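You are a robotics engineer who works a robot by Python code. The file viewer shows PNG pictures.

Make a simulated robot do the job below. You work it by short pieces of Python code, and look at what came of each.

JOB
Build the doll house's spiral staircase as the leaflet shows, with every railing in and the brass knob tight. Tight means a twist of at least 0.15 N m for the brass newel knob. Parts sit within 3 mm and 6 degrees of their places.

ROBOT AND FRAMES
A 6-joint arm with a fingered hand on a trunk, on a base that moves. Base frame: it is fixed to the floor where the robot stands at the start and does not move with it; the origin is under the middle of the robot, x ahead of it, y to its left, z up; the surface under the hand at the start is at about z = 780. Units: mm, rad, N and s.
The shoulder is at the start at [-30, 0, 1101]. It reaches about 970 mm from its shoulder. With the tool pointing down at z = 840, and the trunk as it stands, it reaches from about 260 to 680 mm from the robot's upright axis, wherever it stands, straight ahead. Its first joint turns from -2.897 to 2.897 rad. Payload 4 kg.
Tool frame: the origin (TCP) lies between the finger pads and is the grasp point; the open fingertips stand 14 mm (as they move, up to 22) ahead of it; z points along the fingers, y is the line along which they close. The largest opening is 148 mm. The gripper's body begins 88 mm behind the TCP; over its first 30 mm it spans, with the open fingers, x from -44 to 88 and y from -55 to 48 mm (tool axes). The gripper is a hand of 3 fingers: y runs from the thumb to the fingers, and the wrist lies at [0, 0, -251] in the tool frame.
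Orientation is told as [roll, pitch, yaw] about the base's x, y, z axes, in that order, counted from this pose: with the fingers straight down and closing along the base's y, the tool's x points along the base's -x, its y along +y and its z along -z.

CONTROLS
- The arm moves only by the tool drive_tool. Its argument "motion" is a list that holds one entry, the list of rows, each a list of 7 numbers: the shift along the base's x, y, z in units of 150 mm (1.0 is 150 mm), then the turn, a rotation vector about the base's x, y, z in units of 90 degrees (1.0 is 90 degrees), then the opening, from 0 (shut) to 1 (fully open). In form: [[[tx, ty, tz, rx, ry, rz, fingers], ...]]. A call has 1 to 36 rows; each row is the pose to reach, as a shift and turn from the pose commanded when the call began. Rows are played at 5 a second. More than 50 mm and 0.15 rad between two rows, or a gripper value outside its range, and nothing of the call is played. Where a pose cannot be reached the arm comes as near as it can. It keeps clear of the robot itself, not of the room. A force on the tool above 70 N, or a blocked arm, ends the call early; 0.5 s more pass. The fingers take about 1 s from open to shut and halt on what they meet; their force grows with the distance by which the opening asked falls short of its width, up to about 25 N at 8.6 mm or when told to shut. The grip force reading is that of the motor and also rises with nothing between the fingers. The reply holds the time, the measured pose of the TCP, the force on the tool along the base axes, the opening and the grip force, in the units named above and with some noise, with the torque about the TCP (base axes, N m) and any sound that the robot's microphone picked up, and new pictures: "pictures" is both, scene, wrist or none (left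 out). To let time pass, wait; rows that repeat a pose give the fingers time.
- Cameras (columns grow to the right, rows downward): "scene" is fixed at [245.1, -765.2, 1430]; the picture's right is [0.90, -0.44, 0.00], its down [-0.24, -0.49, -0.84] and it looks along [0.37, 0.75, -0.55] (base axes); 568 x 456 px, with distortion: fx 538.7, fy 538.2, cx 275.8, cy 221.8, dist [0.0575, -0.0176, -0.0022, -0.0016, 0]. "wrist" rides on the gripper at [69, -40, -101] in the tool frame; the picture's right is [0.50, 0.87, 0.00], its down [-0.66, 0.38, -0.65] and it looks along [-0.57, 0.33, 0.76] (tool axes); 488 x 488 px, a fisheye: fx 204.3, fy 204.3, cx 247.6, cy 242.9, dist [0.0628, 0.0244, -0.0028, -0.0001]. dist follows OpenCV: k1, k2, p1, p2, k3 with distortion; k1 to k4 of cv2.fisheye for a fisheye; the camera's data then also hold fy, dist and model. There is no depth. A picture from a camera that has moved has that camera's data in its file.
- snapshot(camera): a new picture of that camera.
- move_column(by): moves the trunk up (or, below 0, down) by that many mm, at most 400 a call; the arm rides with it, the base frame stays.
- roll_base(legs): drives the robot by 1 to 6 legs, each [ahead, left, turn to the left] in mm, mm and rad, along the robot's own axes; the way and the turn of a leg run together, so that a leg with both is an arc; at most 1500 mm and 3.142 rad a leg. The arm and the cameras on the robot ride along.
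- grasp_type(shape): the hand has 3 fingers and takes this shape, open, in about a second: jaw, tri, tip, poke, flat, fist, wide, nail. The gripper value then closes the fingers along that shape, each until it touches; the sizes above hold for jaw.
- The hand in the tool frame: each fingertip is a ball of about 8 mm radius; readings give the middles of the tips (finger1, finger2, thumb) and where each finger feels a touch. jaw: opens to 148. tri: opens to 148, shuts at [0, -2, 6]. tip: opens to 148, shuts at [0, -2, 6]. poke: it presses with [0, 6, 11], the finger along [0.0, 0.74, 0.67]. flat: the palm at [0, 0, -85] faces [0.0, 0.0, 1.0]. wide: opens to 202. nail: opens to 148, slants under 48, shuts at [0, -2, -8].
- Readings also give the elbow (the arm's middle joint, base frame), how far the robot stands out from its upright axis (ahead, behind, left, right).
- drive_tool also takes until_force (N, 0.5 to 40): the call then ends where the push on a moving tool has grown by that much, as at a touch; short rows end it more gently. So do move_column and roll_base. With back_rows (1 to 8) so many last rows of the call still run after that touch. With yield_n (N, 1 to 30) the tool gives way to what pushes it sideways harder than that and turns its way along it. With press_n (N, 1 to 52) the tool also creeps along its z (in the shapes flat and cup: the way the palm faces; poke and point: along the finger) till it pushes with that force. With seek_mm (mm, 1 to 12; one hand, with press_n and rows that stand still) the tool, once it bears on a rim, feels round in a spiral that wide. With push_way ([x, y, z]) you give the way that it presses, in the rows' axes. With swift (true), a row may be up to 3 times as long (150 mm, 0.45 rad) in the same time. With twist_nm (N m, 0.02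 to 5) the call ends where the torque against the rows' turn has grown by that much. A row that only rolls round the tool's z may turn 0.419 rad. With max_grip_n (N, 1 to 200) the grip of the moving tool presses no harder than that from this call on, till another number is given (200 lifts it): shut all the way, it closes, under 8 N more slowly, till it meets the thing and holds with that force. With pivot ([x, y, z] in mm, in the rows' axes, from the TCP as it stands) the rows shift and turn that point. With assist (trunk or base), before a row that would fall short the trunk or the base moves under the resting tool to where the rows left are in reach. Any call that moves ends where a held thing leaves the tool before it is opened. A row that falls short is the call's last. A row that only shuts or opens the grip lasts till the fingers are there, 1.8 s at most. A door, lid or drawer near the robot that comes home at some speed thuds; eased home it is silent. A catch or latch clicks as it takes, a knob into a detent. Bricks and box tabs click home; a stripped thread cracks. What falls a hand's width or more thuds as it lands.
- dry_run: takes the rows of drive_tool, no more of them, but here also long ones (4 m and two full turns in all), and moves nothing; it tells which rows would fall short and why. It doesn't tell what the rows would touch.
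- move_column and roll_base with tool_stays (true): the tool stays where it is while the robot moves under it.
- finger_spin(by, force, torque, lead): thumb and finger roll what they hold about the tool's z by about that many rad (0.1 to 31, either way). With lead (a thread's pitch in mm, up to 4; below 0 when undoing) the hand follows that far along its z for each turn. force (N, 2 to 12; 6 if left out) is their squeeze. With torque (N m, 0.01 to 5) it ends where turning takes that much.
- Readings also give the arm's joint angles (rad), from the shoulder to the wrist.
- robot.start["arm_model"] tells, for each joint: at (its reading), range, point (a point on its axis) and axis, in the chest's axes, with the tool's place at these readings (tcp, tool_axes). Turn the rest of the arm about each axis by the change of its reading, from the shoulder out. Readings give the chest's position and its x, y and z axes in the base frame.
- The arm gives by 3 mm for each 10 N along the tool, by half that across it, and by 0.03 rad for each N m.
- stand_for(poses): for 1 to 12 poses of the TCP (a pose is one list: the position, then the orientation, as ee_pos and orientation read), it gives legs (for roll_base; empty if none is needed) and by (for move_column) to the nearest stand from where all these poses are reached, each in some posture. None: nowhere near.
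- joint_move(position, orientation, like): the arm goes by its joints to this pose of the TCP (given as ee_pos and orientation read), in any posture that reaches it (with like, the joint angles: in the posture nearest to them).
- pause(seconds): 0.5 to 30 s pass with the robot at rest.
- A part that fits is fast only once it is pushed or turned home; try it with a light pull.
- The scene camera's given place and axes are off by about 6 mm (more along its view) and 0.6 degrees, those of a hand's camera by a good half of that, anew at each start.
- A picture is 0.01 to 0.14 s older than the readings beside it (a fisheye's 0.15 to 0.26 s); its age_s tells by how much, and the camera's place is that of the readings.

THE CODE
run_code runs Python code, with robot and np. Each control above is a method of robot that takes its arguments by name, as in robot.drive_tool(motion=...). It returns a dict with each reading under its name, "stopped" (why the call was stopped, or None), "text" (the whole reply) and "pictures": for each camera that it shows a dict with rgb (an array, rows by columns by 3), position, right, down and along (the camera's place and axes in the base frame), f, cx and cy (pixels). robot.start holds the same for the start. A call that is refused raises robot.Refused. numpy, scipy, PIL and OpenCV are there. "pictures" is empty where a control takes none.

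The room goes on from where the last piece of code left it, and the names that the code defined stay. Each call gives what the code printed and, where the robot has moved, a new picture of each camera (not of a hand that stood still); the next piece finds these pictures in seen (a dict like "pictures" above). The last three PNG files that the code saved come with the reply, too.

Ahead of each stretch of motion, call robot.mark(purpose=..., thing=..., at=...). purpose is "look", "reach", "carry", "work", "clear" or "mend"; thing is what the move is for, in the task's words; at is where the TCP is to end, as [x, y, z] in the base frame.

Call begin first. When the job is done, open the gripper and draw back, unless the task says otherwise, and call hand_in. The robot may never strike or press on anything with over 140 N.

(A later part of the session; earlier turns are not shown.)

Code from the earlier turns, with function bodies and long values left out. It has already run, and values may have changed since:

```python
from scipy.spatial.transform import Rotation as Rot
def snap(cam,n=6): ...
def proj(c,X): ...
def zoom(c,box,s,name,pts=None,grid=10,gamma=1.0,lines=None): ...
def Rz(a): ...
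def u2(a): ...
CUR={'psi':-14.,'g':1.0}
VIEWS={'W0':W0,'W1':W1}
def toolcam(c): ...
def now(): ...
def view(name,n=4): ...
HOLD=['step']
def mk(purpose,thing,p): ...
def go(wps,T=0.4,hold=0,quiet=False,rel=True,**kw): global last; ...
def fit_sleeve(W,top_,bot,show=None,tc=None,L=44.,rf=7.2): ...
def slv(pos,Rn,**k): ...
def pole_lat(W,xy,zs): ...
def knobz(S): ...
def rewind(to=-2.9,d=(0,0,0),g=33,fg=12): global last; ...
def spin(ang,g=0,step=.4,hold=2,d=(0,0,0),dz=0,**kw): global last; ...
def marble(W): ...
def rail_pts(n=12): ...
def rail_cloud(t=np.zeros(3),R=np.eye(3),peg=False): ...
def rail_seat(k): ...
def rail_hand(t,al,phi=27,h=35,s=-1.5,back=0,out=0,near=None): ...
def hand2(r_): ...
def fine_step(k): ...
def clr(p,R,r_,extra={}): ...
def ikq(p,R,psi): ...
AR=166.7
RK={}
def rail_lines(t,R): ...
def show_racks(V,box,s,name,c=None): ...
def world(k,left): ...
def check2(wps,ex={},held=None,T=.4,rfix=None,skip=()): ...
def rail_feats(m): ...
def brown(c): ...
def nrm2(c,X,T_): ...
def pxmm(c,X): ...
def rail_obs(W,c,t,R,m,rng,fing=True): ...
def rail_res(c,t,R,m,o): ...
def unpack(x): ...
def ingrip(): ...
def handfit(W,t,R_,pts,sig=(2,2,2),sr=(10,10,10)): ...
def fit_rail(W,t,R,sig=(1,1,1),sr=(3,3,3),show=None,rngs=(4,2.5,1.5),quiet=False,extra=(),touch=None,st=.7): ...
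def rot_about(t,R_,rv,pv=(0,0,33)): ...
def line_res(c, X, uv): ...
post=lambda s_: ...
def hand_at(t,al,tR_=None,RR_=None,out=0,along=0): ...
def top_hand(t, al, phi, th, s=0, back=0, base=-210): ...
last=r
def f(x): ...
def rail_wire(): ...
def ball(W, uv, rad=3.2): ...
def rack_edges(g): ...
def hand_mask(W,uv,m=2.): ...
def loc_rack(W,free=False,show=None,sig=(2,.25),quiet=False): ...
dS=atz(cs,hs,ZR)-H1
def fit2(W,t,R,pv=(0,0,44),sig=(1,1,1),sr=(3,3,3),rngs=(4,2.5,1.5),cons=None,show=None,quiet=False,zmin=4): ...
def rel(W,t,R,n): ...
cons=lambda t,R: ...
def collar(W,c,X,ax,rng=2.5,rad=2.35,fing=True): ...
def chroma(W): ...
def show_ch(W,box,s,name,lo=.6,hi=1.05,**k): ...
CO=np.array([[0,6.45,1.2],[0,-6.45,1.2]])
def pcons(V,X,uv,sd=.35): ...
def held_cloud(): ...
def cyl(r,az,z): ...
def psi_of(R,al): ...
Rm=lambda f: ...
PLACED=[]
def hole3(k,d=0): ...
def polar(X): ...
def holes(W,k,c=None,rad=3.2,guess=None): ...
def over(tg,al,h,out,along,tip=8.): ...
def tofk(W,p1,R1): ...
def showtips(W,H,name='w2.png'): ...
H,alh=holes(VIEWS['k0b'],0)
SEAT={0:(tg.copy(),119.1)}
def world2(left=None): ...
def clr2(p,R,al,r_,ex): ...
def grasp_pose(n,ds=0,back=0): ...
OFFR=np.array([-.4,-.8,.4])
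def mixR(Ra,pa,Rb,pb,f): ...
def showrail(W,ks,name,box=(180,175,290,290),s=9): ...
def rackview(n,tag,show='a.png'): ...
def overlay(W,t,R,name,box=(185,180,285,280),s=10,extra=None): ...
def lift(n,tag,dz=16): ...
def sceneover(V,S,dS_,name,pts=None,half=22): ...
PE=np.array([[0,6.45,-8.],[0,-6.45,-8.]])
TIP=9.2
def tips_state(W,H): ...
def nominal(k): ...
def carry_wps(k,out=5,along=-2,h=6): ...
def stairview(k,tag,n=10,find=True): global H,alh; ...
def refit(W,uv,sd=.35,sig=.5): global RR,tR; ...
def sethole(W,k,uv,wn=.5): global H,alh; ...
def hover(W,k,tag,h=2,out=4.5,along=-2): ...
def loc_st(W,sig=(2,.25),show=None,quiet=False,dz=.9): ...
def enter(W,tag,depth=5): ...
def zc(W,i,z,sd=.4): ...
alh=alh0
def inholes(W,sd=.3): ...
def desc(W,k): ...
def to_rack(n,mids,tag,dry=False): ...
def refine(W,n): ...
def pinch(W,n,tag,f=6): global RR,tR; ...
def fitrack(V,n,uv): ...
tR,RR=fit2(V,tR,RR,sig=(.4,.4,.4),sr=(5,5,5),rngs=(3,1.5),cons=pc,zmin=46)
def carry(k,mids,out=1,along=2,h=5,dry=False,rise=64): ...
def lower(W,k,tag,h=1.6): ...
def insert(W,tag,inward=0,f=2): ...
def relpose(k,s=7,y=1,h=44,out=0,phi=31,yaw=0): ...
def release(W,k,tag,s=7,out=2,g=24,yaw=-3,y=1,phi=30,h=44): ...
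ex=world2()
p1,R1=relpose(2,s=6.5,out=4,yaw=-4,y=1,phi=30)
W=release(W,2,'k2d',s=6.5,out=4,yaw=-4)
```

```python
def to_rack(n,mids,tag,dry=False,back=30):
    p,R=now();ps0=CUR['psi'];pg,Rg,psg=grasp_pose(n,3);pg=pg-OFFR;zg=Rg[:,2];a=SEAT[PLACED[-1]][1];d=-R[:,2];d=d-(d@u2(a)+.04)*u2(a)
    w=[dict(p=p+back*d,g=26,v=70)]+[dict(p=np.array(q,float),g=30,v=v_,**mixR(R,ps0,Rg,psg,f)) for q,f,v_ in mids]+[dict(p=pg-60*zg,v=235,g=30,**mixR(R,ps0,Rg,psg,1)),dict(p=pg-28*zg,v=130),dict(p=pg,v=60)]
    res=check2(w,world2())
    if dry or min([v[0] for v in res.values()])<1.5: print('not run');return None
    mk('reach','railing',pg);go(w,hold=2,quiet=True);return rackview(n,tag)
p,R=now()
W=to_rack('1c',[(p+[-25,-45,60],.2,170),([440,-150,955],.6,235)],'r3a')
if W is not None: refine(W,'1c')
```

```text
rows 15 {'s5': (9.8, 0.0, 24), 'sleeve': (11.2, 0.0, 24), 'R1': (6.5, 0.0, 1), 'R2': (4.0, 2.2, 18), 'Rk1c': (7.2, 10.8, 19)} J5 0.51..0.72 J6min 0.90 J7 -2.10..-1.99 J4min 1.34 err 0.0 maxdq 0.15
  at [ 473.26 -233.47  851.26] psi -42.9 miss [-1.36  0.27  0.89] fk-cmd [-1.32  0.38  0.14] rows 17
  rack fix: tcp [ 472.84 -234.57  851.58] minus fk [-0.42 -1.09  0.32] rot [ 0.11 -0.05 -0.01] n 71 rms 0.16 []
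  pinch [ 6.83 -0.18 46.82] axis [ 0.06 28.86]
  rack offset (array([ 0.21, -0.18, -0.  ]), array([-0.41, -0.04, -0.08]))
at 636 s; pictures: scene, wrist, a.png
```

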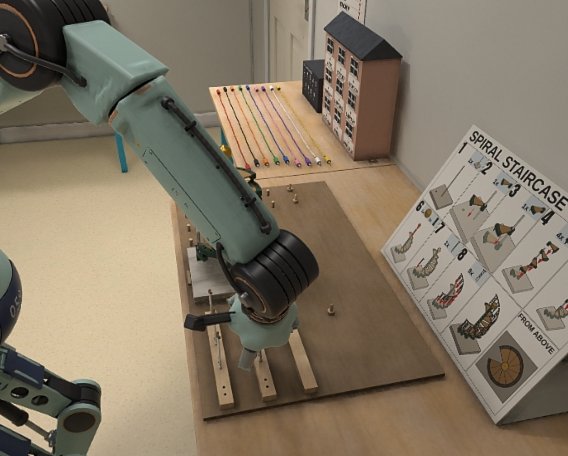

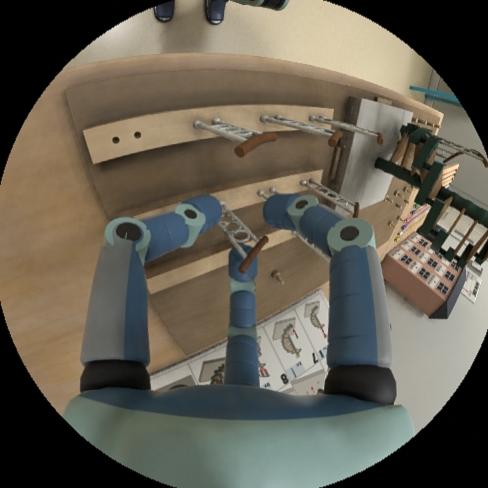

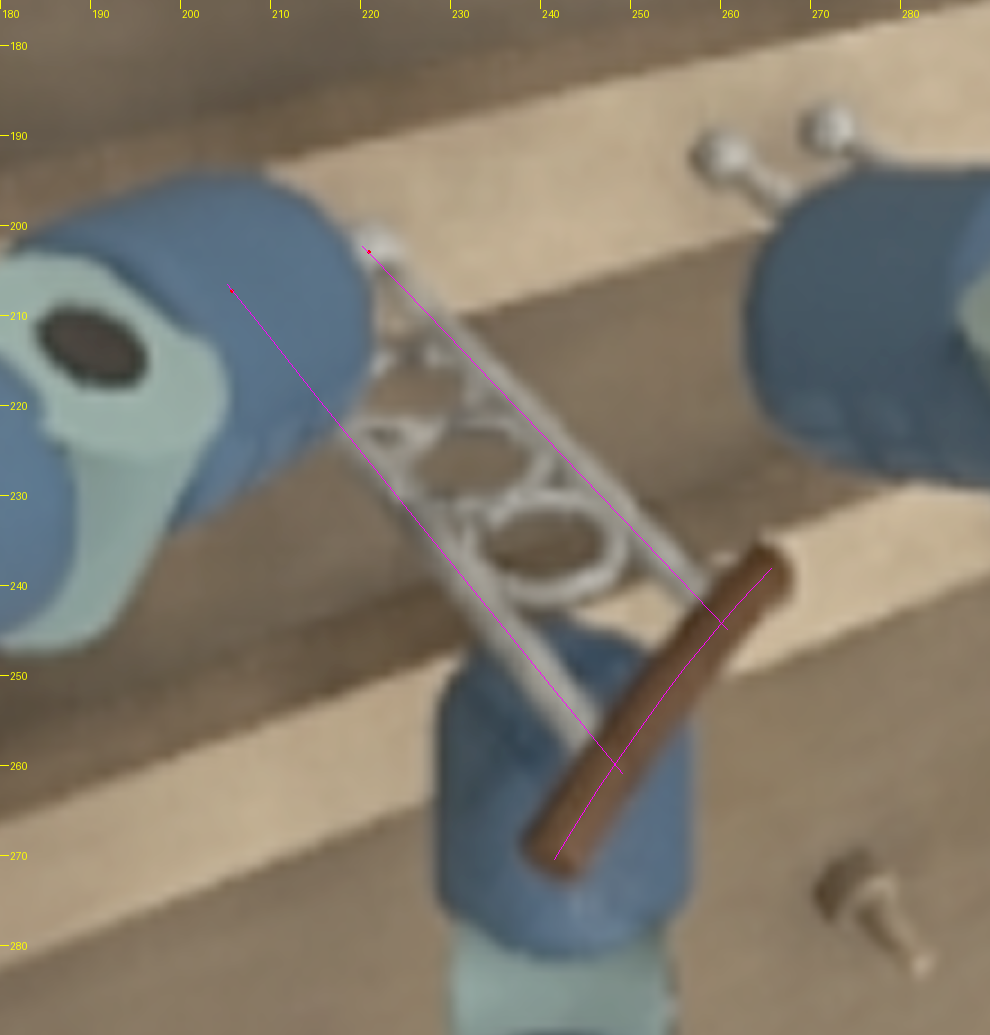

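```python
V=pinch(W,'1c','r3')
if sum(t_ is not None for t_ in last['touch'])>=3: V=lift('1c','r3')
```

```text
t:637.9 | force:[-0.9, 0.3, 0.0] | torque:[-0.01, 0.02, -0.03] | grip_width:0.1 | gripper_force:6.2 | fingertips:[[7.1, 2.9, 5.6], [-8.7, 5.3, 6.7], [0.0, -7.1, 5.8]] | joint angles:[0.634, 0.838, 0.0, 1.391, 0.538, 1.187, -2.007] {'mean force': [-0.07, 0.21, 0.32], 'touch': [None, [-3.4, 3.1, 5.5], None], "joints allow a turn about the tool's z of": [4.887, -0.873]}
  at [ 478.32 -233.64  849.86] psi -43.5 miss [ 0.93  0.27 -0.58] fk-cmd [-0.12  0.57 -0.47] rows 9
  rack fix: tcp [ 478.16 -234.92  849.64] minus fk [-0.16 -1.28 -0.22] rot [ 0.06  0.02 -0.  ] n 77 rms 0.11 []
  pinch [ 1.35 -0.84 44.86]
fit d [-4.93 -0.53  0.39  0.6  -6.19  1.55] sd [0.74 0.31 0.72 0.39 0.95 1.39] foot sd [0.25 0.21 0.63] n 14 [False  True] 6 cost 5.0 w 2.03
(array([-0.19, -0.  ,  0.65]), array([ 0.6 , -6.19,  1.55]))
  tips [[11.0, -6.7, 45.0], [-4.1, -1.7, 42.7], [9.4, 3.8, 38.8]] touch [None, [1.7, -1.9, 43.5], None]
  foot [ 480.06 -232.87  802.17] yaw 168.3 lean out -6.2 along -0.5
at 638 s; pictures: scene, wrist, a.png
```

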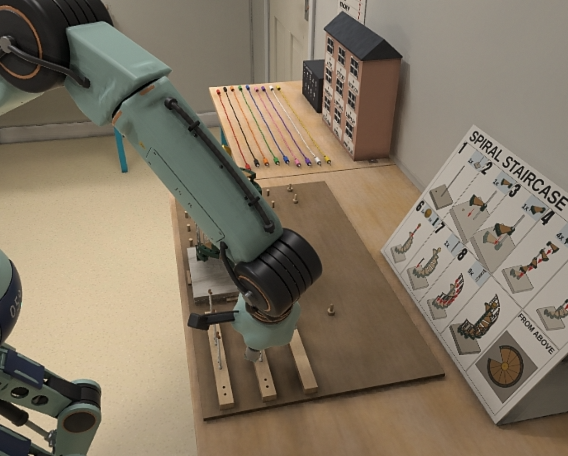

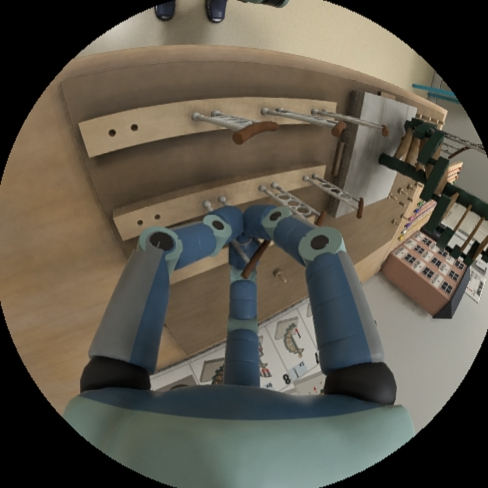

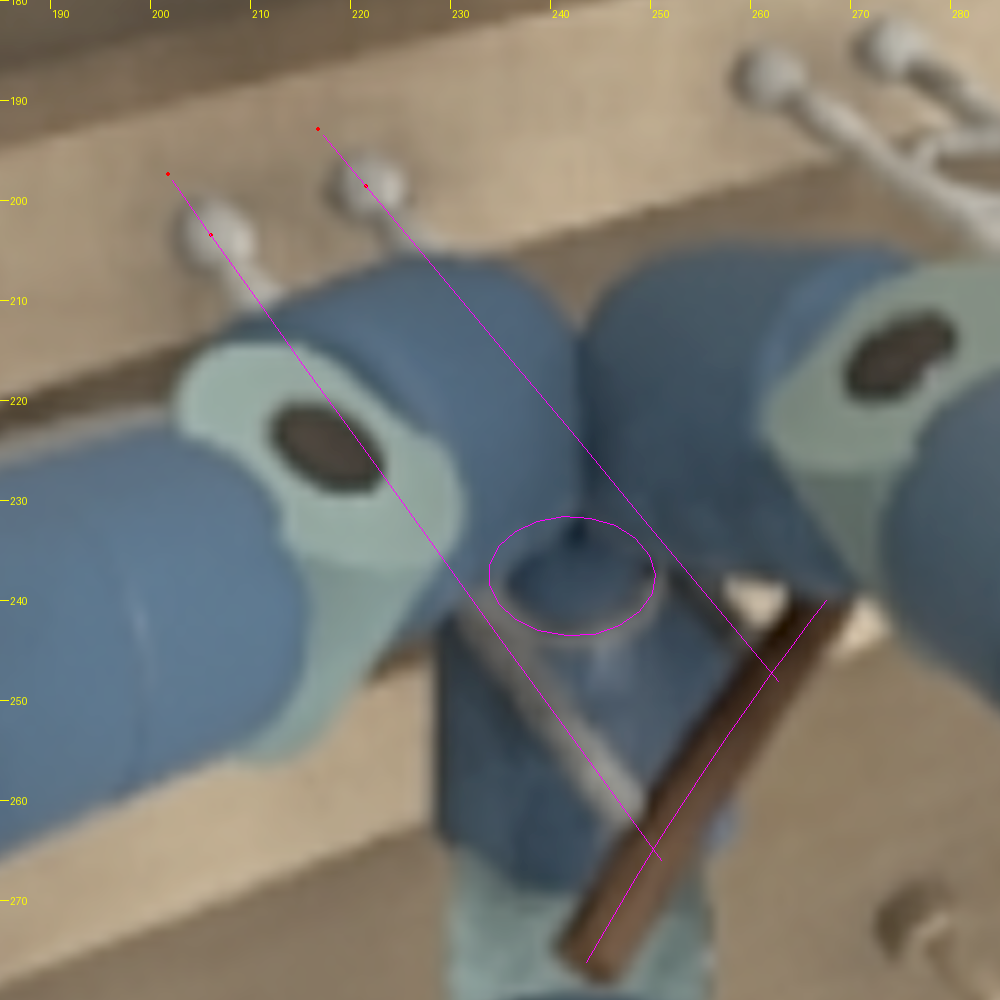

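```python
GP=dict(phi=30,h=46.2,s=3.0,y=-.5,out=0)
def narrow(W,n,tag,purpose='reach',ds=.8):
    p1,R1,ps=grasp_pose(n,ds);p1,R1=tofk(W,p1,R1);mk(purpose,'railing',p1)
    go([dict(p=p1,R=R1,psi=ps,g=20,t=.5)],hold=2,quiet=True);HOLD[0]=None;return rackview(n,tag)
W=narrow(V,'1c','r3d','mend')
```

```text
at [ 476.22 -233.8   850.45] psi -43.5 miss [ 0.36 -0.37 -0.73] fk-cmd [ 0.23  0.2  -1.2 ] rows 7
  rack fix: tcp [ 475.81 -234.87  851.01] minus fk [-0.41 -1.06  0.56] rot [0.03 0.01 0.01] n 76 rms 0.13 []
  pinch [ 3.65 -0.35 46.23] axis [ 0.16 28.38]
at 640 s; pictures: scene, wrist, a.png
```

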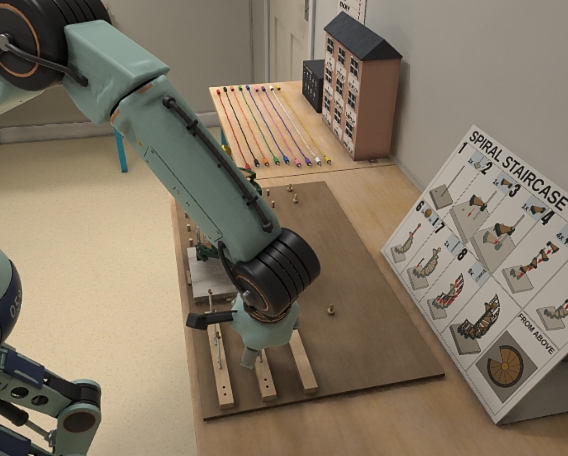

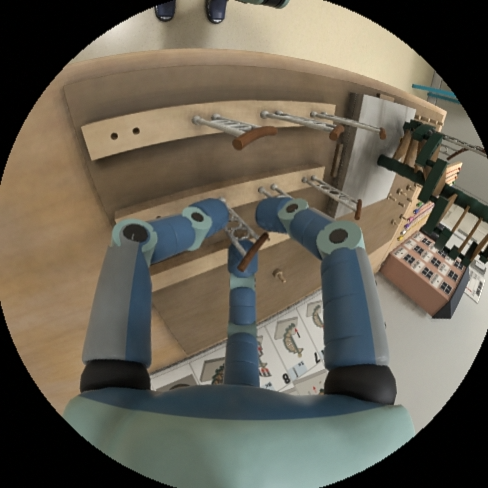

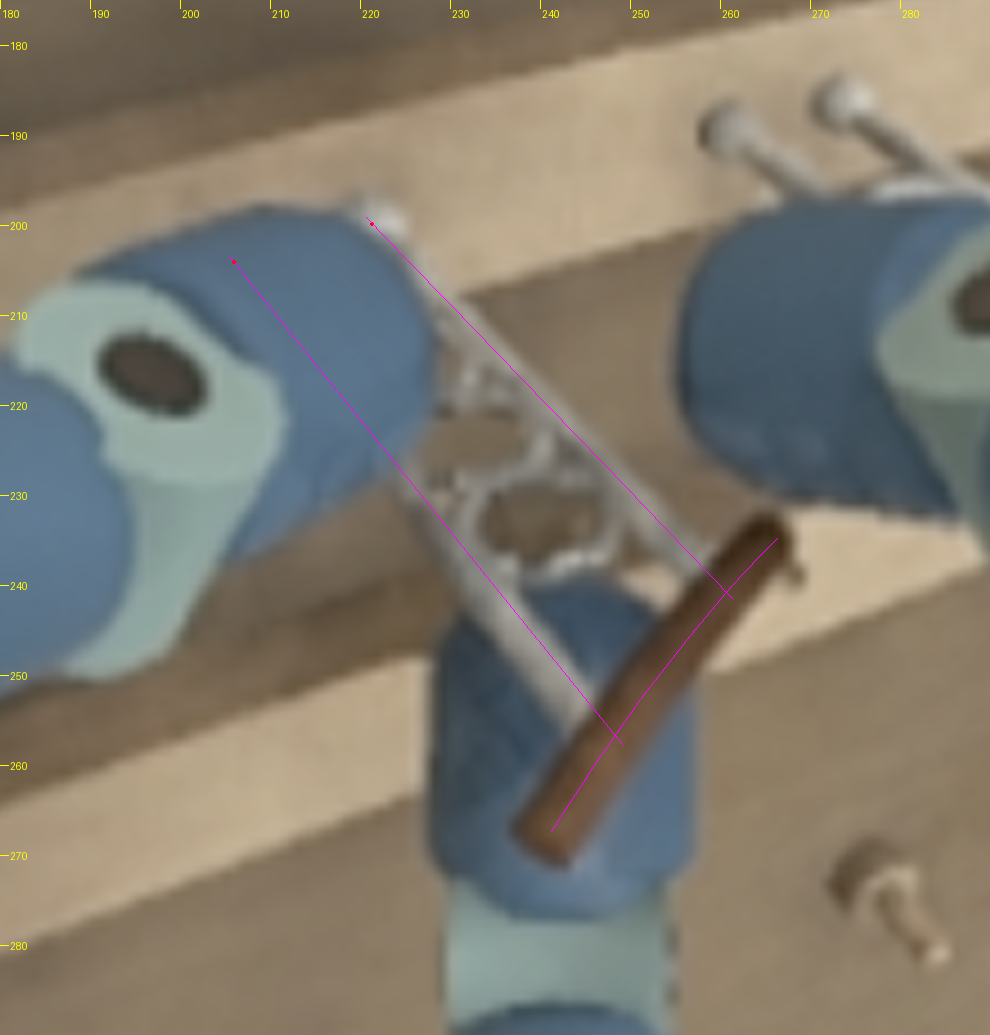

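```python
V=pinch(W,'1c','r3')
if sum(t_ is not None for t_ in last['touch'])>=3: V=lift('1c','r3')
```

```text
t:641.5 | force:[-0.1, 0.2, 1.4] | torque:[0.03, 0.0, -0.03] | grip_width:1.1 | gripper_force:6.5 | fingertips:[[6.8, 2.7, 6.1], [-7.9, 4.1, 6.2], [0.7, -8.2, 4.9]] | joint angles:[0.637, 0.843, 0.0, 1.382, 0.536, 1.204, -2.011] {'mean force': [-0.38, 0.29, -0.05], 'touch': [[2.4, 2.4, 5.3], [-3.3, 2.3, 5.8], [-2.5, -4.5, 5.5]], "joints allow a turn about the tool's z of": [4.887, -0.873]}
  at [ 476.8  -233.57  850.77] psi -43.1 miss [-0.09  0.26  0.36] fk-cmd [ 0.14  0.46 -0.84] rows 9
  rack fix: tcp [ 476.28 -234.98  851.29] minus fk [-0.52 -1.41  0.52] rot [ 0.11  0.04 -0.07] n 78 rms 0.11 []
  pinch [ 3.19 -0.39 46.54]
fit d [-1.76  1.2   0.5  -1.55 -2.24  3.73] sd [0.79 0.34 0.88 0.41 1.04 1.35] foot sd [0.32 0.2  0.85] n 12 [False  True] 6 cost 8.8 w 2.02
(array([-0.01,  0.07,  0.55]), array([-1.55, -2.24,  3.73]))
  tips [[9.1, -8.3, 46.6], [-4.1, -2.1, 44.0], [9.8, 3.2, 41.6]] touch [[5.6, -5.5, 46.2], [0.8, -2.9, 44.5], [5.1, 1.8, 42.0]]
  foot [ 480.21 -232.78  801.32] yaw 170.6 lean out -2.2 along 1.6
t:643.0 | force:[0.1, 0.3, -0.2] | torque:[0.01, 0.01, -0.01] | grip_width:0.8 | gripper_force:6.0 | fingertips:[[6.8, 2.7, 6.1], [-7.9, 4.1, 6.2], [0.7, -8.2, 4.9]] | joint angles:[0.641, 0.812, 0.0, 1.389, 0.531, 1.223, -2.0] {'mean force': [0.03, 0.03, -0.24], 'touch': [[1.4, 1.9, 4.2], [-3.5, 1.2, 6.2], [-2.3, -4.7, 5.8]], "joints allow a turn about the tool's z of": [4.887, -0.873]}
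  at [ 476.17 -234.31  867.32] psi -43.2 miss [-0.64 -0.74  0.55] fk-cmd [-0.49 -0.28 -0.29] rows 7
  rack fix: tcp [ 475.83 -234.42  867.98] minus fk [-0.33 -0.11  0.66] rot [ 0.01 -0.05 -0.03] n 79 rms 0.12 []
at 643 s; pictures: scene, wrist, a.png, b.png, c.png
```

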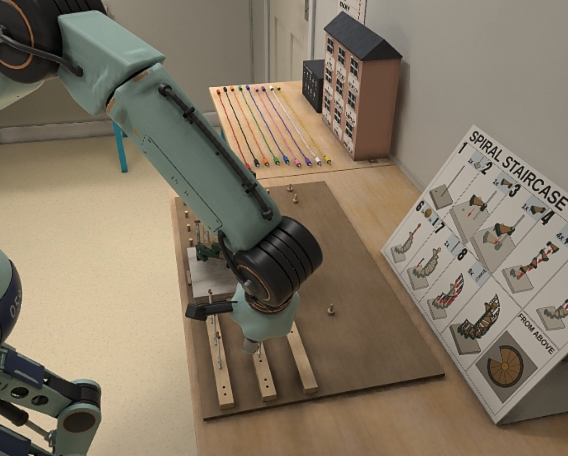

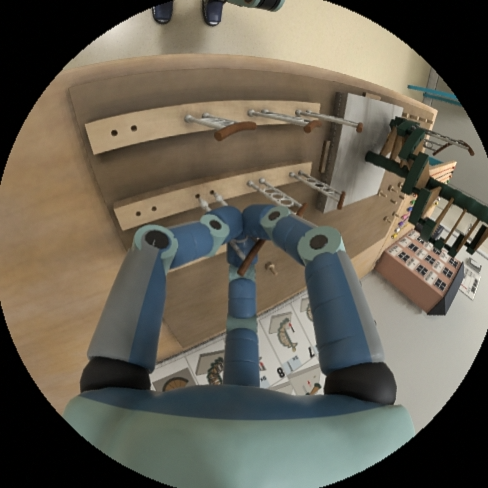

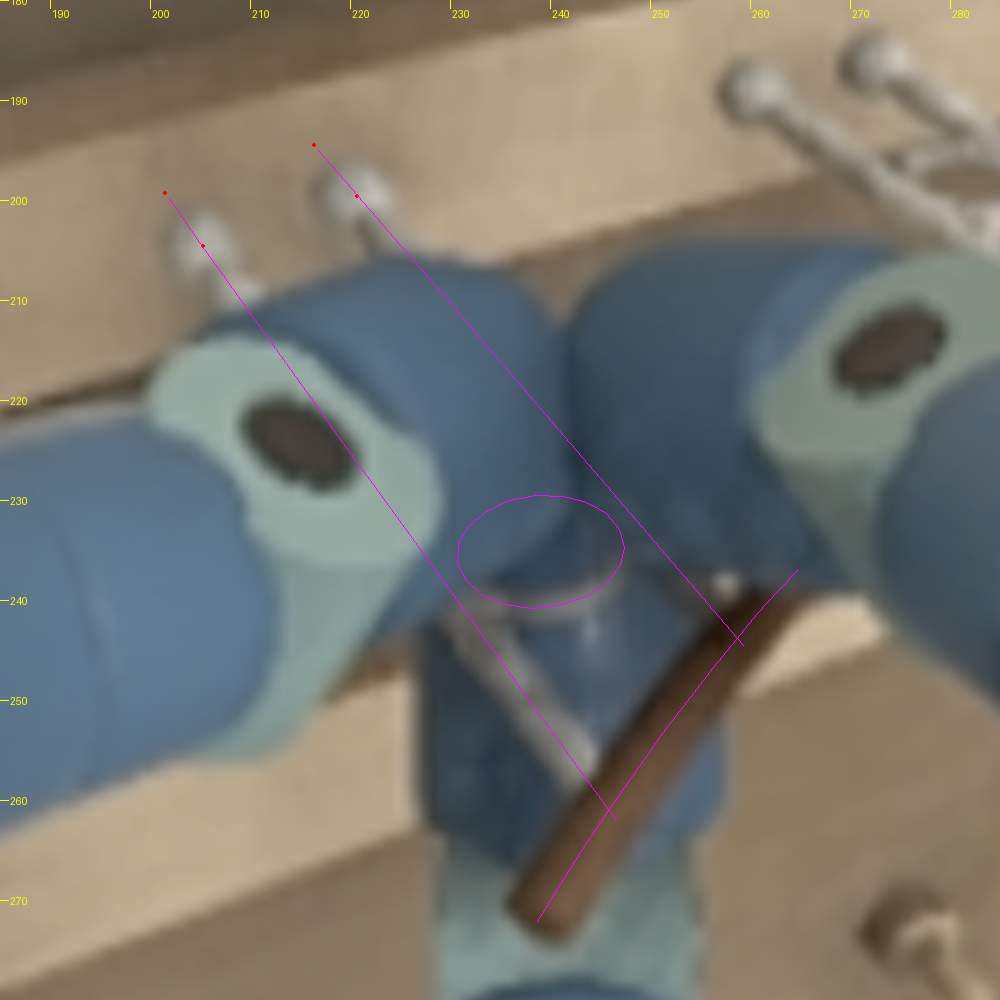

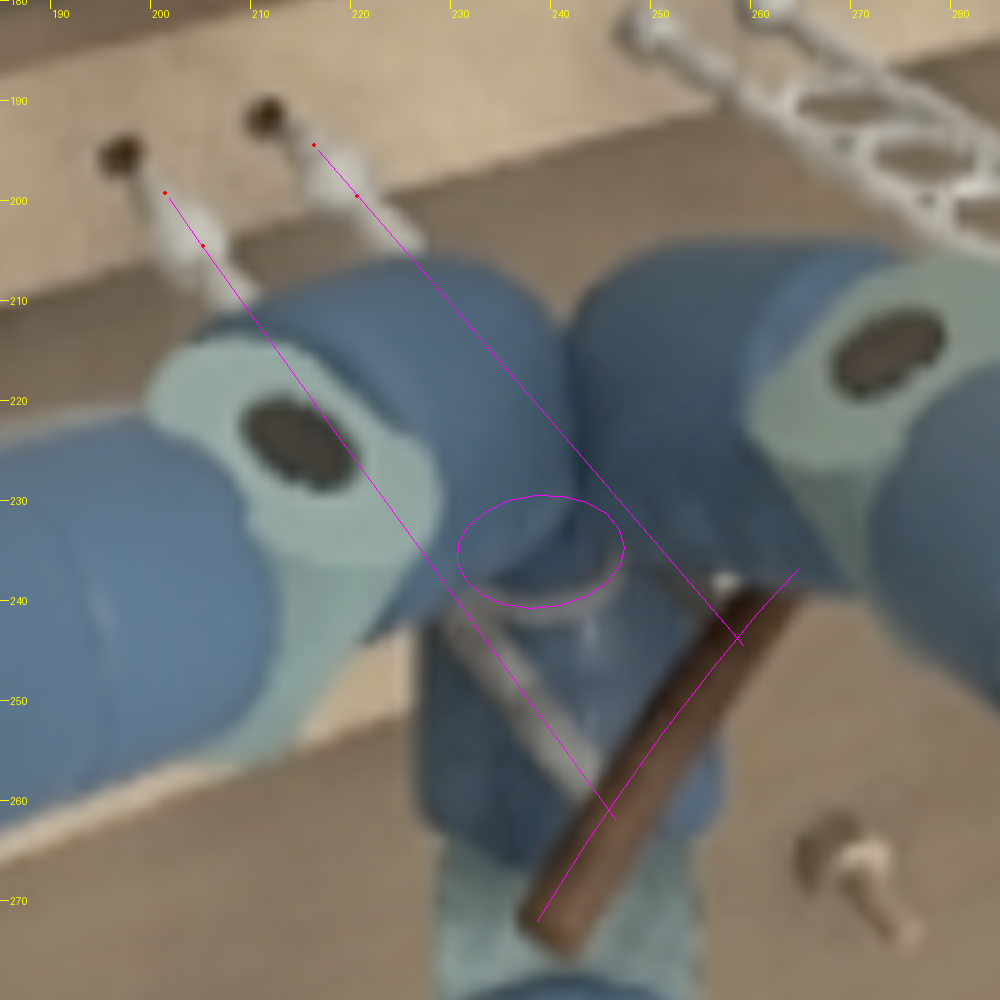

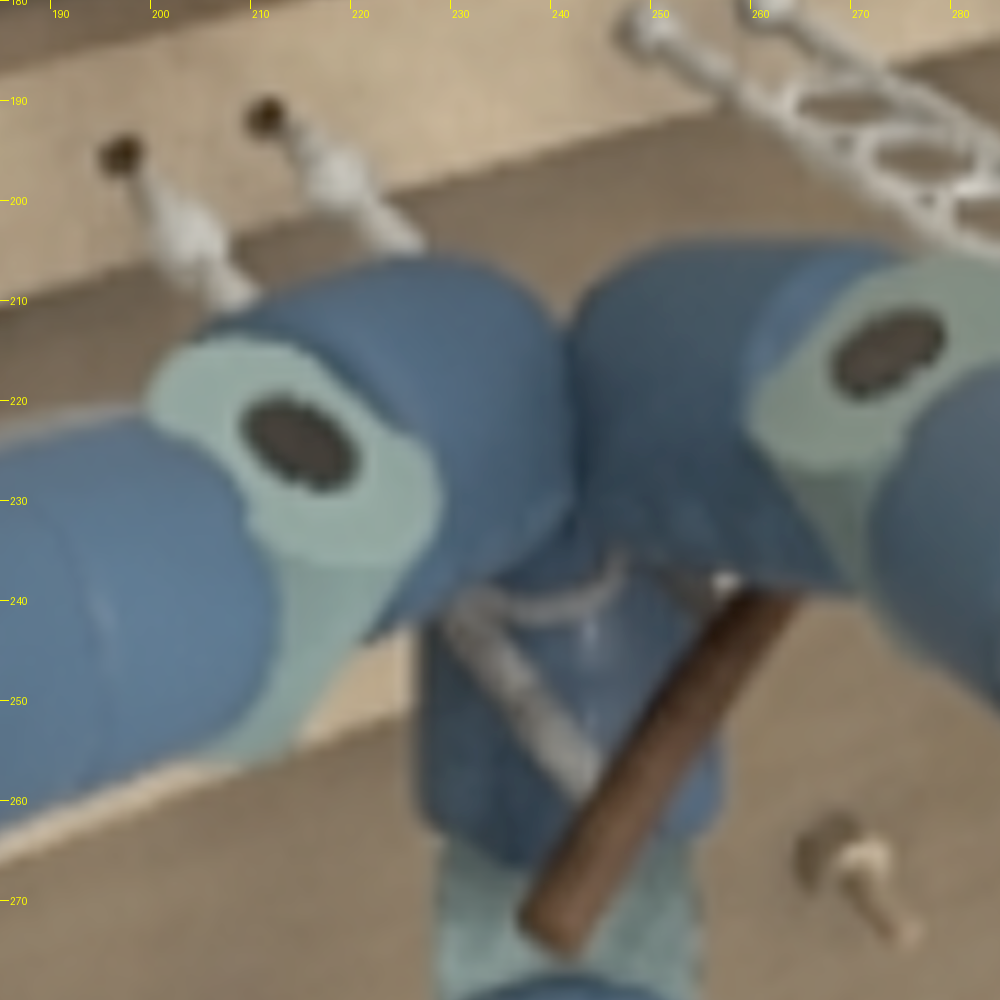

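```python
def fitheld(V,co,pe,sig=.4,sd=.25):
    global tR,RR
    tR,RR=fit2(V,tR,RR,sig=(sig,sig,sig),sr=(5,5,5),rngs=(3,1.5),cons=pcons(V,np.r_[CO,PE],list(co)+list(pe),sd),zmin=46)
def options(k):
    tg,al=nominal(k);ex=world2()
    for out,along in((-1,0),(1,0),(1,2),(3,2)):
        p1,R1=over(tg,al,-TIP,out,along,TIP);print(out,along,clr2(p1,R1,al,9,ex),'%.1f'%(psi_of(R1,al)-al),np.degrees(np.arcsin(-R1[:,2]@Rz(al)))[:2],ikq(p1,R1,psi_of(R1,al))[0][4:])
tR,RR=fitrack(VIEWS['r3b'],'1c',[(205.3,204.5),(220.8,199.4)])
fitheld(V,[(203.6,203.9),(218.8,198.2)],[(199.7,198.7),(214.5,193.5)]);ingrip();overlay(V,tR,RR,'b.png')
S=snap('scene',16);sceneover(V,S,dS,'s.png',RK['1c']+(CO-[0,0,1.2])@Rz(AR).T);options(3);OFFS=np.array([-1,-.5,1.5])
carry(3,[([440,-160,962],.5,235)],dry=True)
```

```text
fit d [-1.79  1.18  0.44 -1.56 -2.35  3.67] sd [0.54 0.24 0.54 0.24 0.53 1.02] foot sd [0.28 0.17 0.53] n 12 [False  True] 6 cost 9.0 w 2.01
(array([0.05, 0.04, 0.49]), array([-1.56, -2.35,  3.67]))
fit d [-0.    0.29  0.    1.27 -1.57  2.27] sd [0.29 0.12 0.25 0.12 0.23 0.8 ] foot sd [0.21 0.12 0.24] n 12 [False  True] 6 cost 5.0 w 2.02
  tips [[8.9, -8.8, 46.5], [-4.1, -2.2, 44.2], [9.9, 2.5, 41.3]] touch [[5.0, -4.5, 46.8], [1.1, -2.5, 43.7], [5.4, 1.2, 41.6]]
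  foot [ 478.19 -234.68  817.86] yaw 172.7 lean out -3.8 along 0.3
-1 0 {'R2': (-1.0, 1)} -215.1 [ 5.26 29.68] [ 0.41  1.18 -2.24]
1 0 {'R2': (0.9, 1)} -214.6 [ 6.99 29.68] [ 0.44  1.17 -2.29]
1 2 {'R2': (1.9, 1)} -214.7 [ 6.98 31.67] [ 0.45  1.21 -2.3 ]
3 2 {'R2': (3.8, 1)} -214.1 [ 8.67 31.67] [ 0.47  1.2  -2.34]
rows 14 {'s4': (3.8, 13.0, 182), 'R2': (6.2, 12.4, 219), 's3': (-0.1, 13.0, 177)} J5 0.40..0.53 J6min 1.23 J7 -2.30..-1.97 J4min 1.39 err 0.0 maxdq 0.08
not run
at 643 s; pictures: b.png, s.png
```

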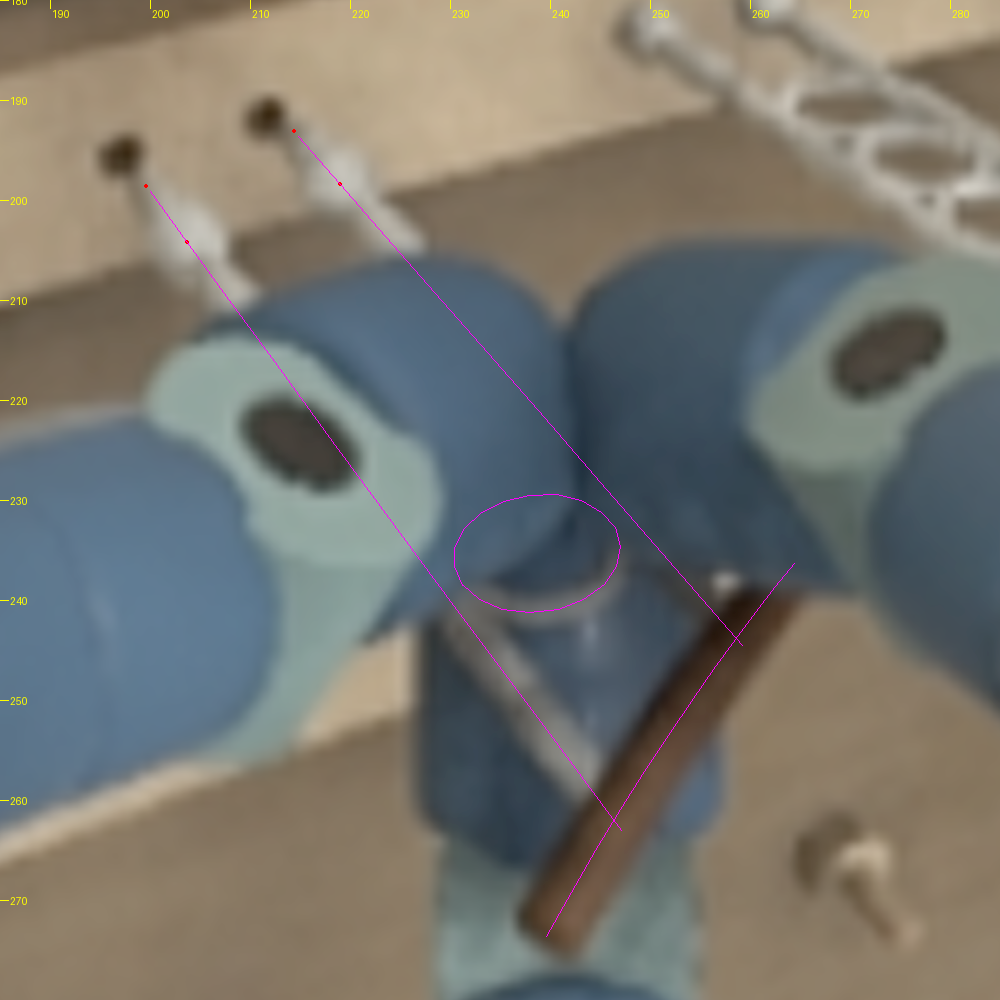

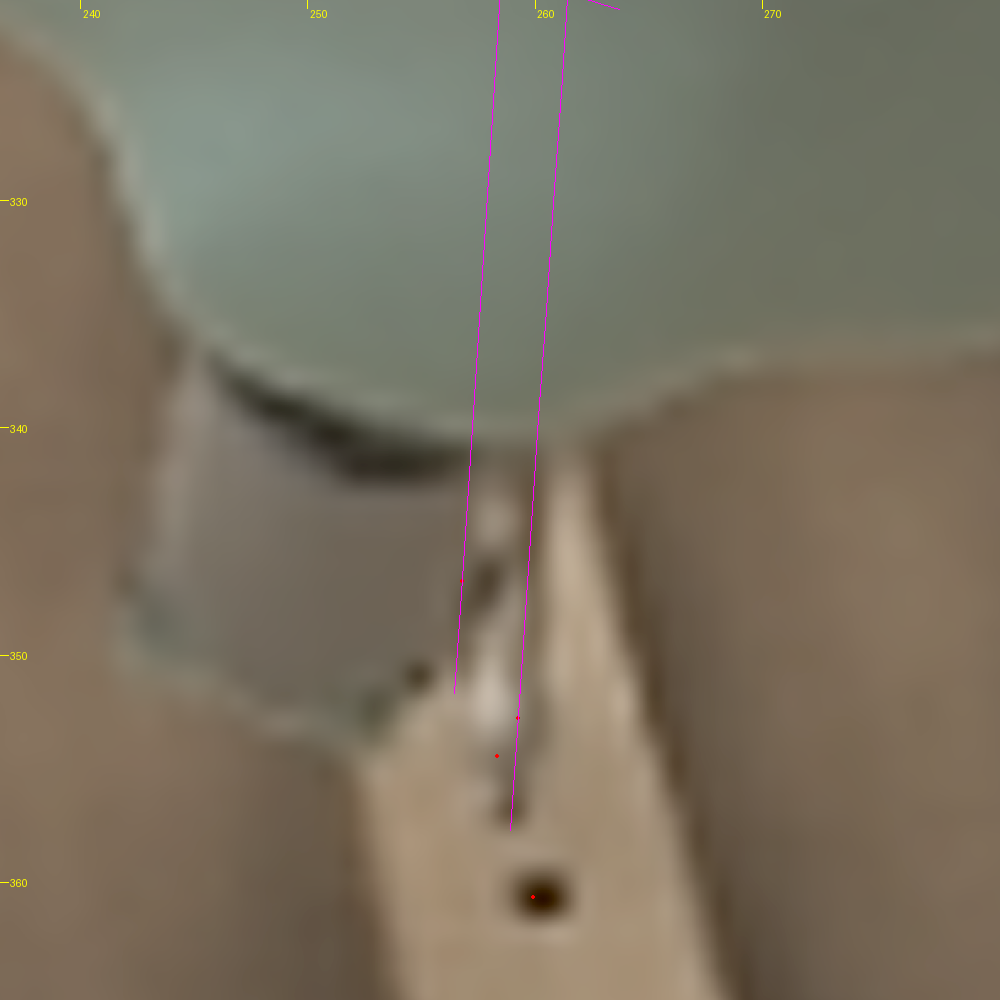

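```python
def alongray(d):
    global tR
    c=toolcam(V);v=c['position']-tR;tR=tR+d*v/np.linalg.norm(v)
alongray(1.0)
W=carry(3,[([440,-160,962],.5,235)],out=1.5,along=1)
```

```text
rows 14 {'s4': (4.0, 13.0, 181), 'R2': (5.3, 13.0, 0), 's3': (-0.0, 13.0, 177)} J5 0.41..0.53 J6min 1.21 J7 -2.31..-1.98 J4min 1.39 err 0.0 maxdq 0.09
t:646.6 | force:[0.2, 0.1, -0.7] | torque:[-0.01, 0.01, 0.01] | grip_width:0.0 | gripper_force:6.2 | fingertips:[[6.9, 3.7, 5.5], [-8.6, 4.1, 5.4], [0.7, -8.2, 4.9]] | joint angles:[0.314, 0.48, 0.0, 1.772, 0.449, 1.215, -2.293] {'mean force': [-0.19, 0.19, -0.32], 'touch': [[1.2, 3.0, 5.9], [-3.9, 1.7, 6.1], [-2.7, -3.8, 6.0]], "joints allow a turn about the tool's z of": [5.236, -0.698]}
  at [468.53 -30.82 941.3 ] psi -5.9 miss [0.32 1.37 0.13] fk-cmd [-0.07  1.15 -0.11] rows 17
  stair fix: tcp [468.29 -32.64 942.6 ] minus fk [-0.25 -1.82  1.3 ] rot [ 0.1  -0.14  0.04] n [33  0  5 36] rms 0.15
  holes 3 [[56.96, 4.4], [56.89, -8.6]] sep 12.88 al 208.9
  tips-holes (out,along,up) [[-1.04, -1.37, 4.79], [-1.1, -1.38, 5.12]] lean out 1.7 along 1.5
at 647 s; pictures: scene, wrist, b.png, c.png
```

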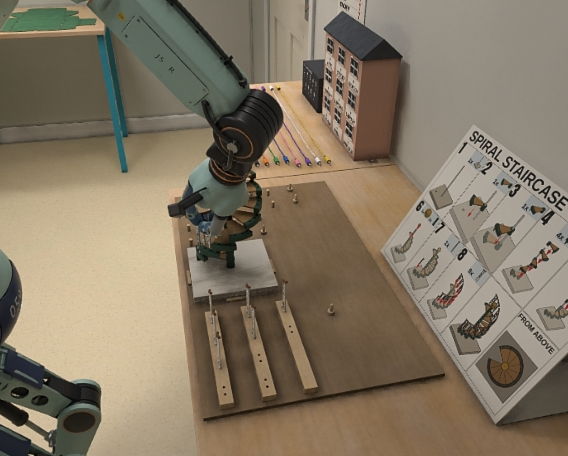

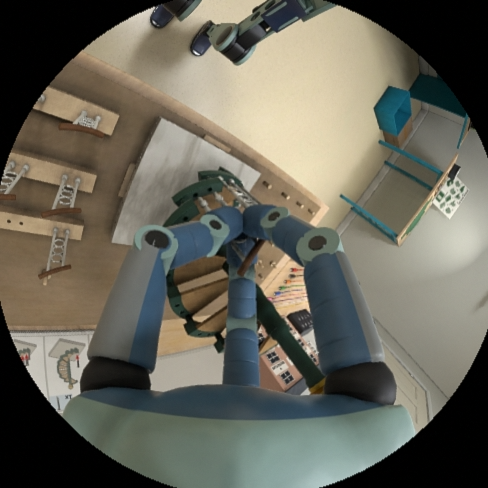

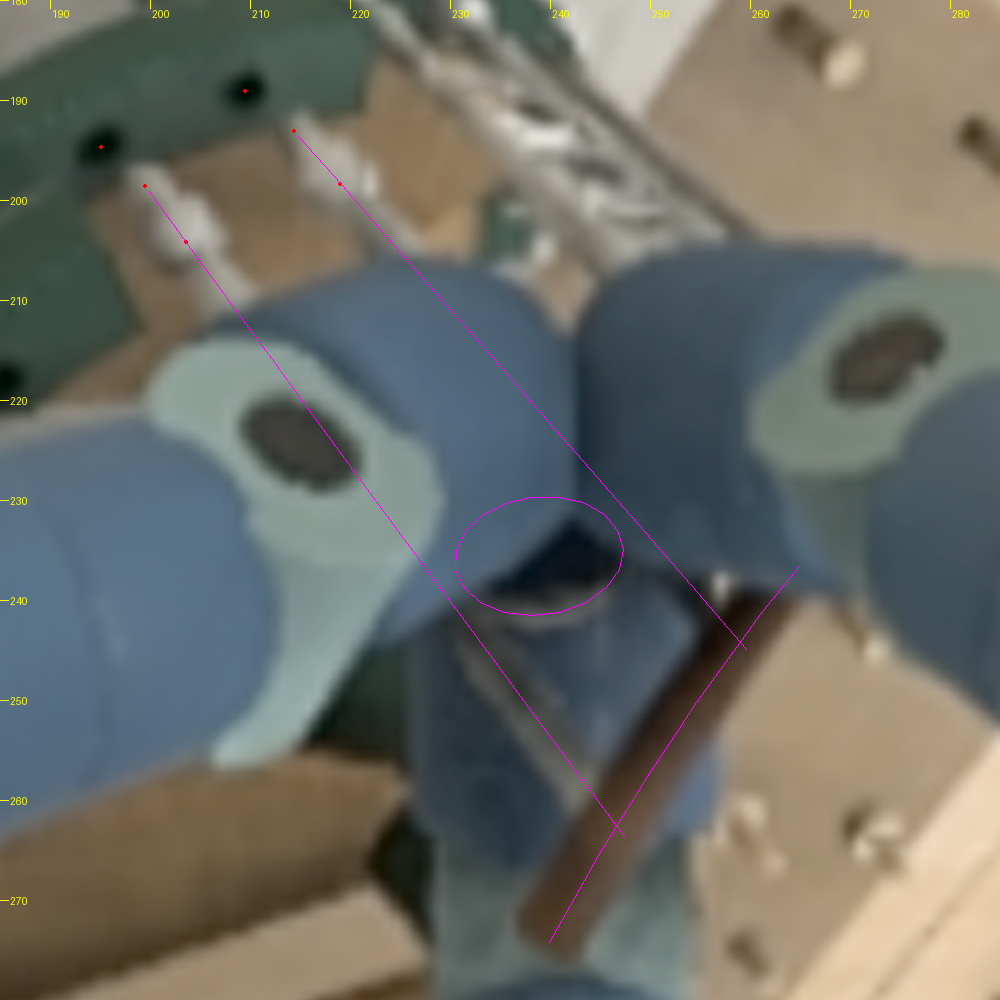

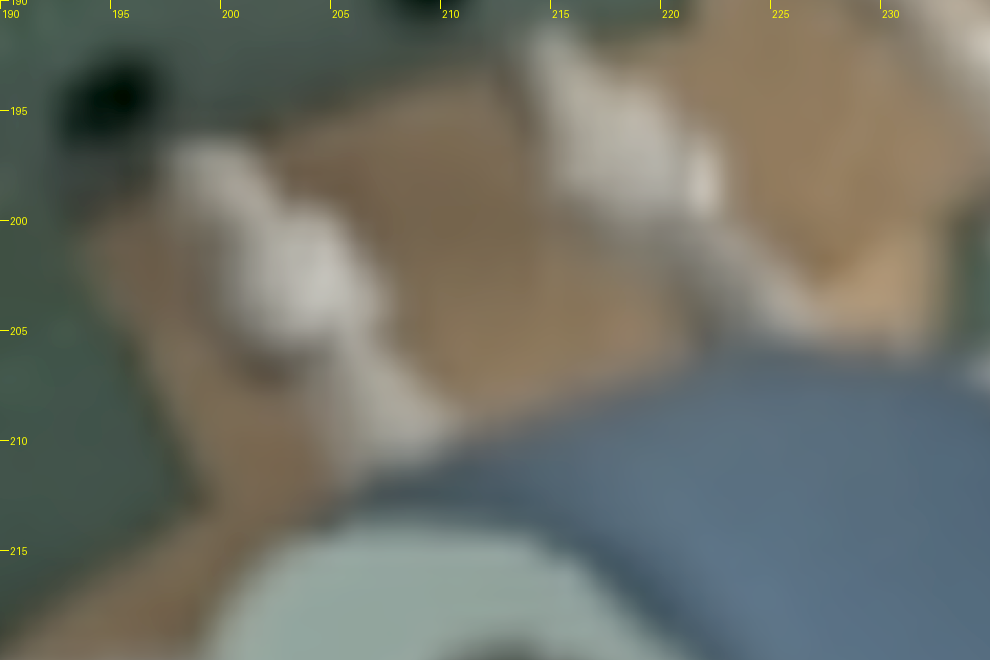

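```python
fitheld(W,[(203.3,203.4),(218.6,197.7)],[(199.4,198.2),(214.4,192.8)],sig=.25)
W=lower(W,3,'k3b',h=2)
S=snap('scene',16);sceneover(W,S,np.zeros(3),'s.png',np.r_[H,hole3(4,-.3)],half=14)
```

```text
fit d [ 0.15  0.02 -0.21  0.01 -0.28  0.17] sd [0.22 0.1  0.18 0.12 0.2  0.79] foot sd [0.17 0.12 0.18] n 12 [False  True] 1 cost 5.5 w 1.96
  tips-holes (out,along,up) [[-0.66, -1.34, 4.56], [-0.68, -1.35, 4.89]] lean out 1.4 along 1.5
  at [469.07 -32.4  938.85] psi -5.9 miss [ 0.47 -0.08  0.28] fk-cmd [0.42 0.84 0.19] rows 6
  stair fix: tcp [468.78 -34.21 939.96] minus fk [-0.29 -1.81  1.11] rot [ 0.04 -0.09  0.04] n [32  0  5 36] rms 0.14
  tips-holes (out,along,up) [[-0.3, 0.31, 1.92], [-0.31, 0.3, 2.24]] lean out 1.4 along 1.4
at 648 s; pictures: scene, wrist, c.png, s.png
```

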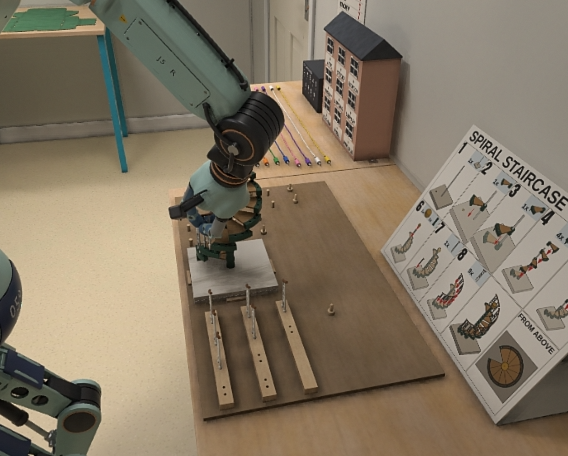

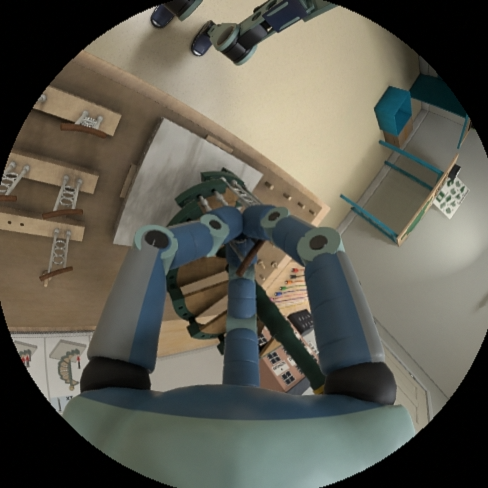

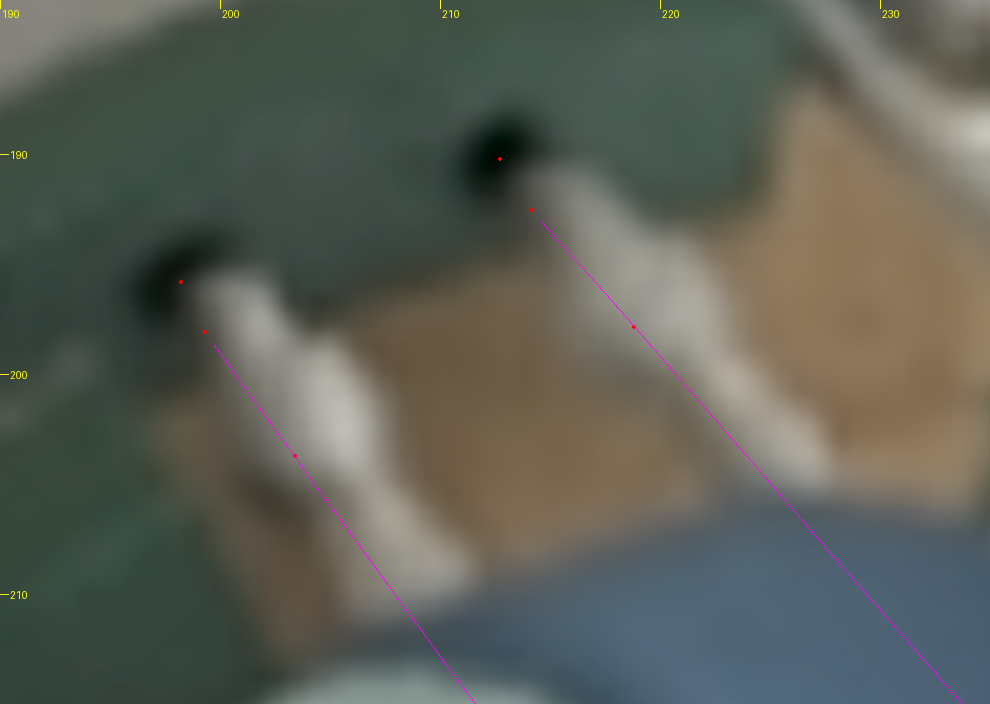

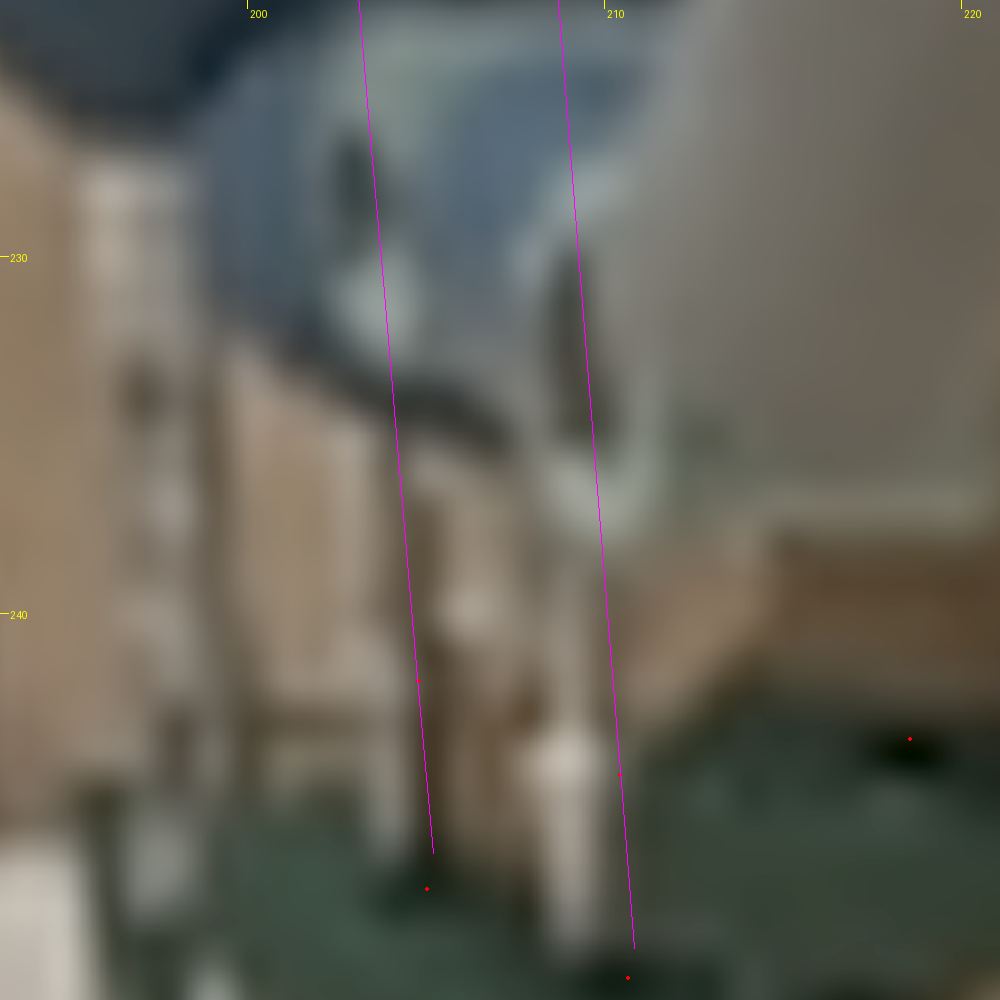

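```python
fitheld(W,[(204.2,202.6),(219.4,196.9)],[(200.3,197.4),(215.3,192.2)],sig=.25)
W=insert(W,'k3c')
```

```text
fit d [ 0.    0.14 -0.06 -1.19 -0.41  0.42] sd [0.2  0.1  0.16 0.12 0.21 0.83] foot sd [0.18 0.11 0.16] n 12 [False  True] 1 cost 6.5 w 1.98
  tips-holes (out,along,up) [[0.03, -0.66, 1.76], [0.12, -0.66, 2.35]] lean out 1.0 along 2.6
t:650.3 | stopped:stopped in row 10: the force on the tool changed by as much as was asked; the commanded pose now lies on the row's line, as far along as the tool got | force:[0.3, 0.1, 1.9] | torque:[-0.02, 0.01, -0.05] | grip_width:0.9 | gripper_force:5.9 | fingertips:[[6.9, 4.5, 6.4], [-8.4, 4.1, 6.1], [0.0, -9.1, 5.0]] | joint angles:[0.314, 0.508, 0.0, 1.772, 0.454, 1.19, -2.307] {'touch': [[1.2, 2.8, 4.6], [-3.9, 2.1, 5.7], [-2.9, -3.8, 5.6]], "joints allow a turn about the tool's z of": [5.236, -0.698], 'stopped in row 10': "the force on the tool changed by as much as was asked; the commanded pose now lies on the row's line, as far along as the tool got"}
  at [469.19 -31.92 927.05] psi -5.9 miss [-0.23  0.78  1.96] fk-cmd [0. 0. 0.] rows 11
  stair fix: tcp [468.85 -33.83 928.32] minus fk [-0.34 -1.91  1.27] rot [ 0.15 -0.07  0.02] n [29  0  5 36] rms 0.15
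  tips-holes (out,along,up) [[-0.28, -0.96, -9.87], [-0.21, -0.96, -9.28]] lean out 1.0 along 2.6
at 650 s; pictures: scene, wrist, b.png, c.png
```

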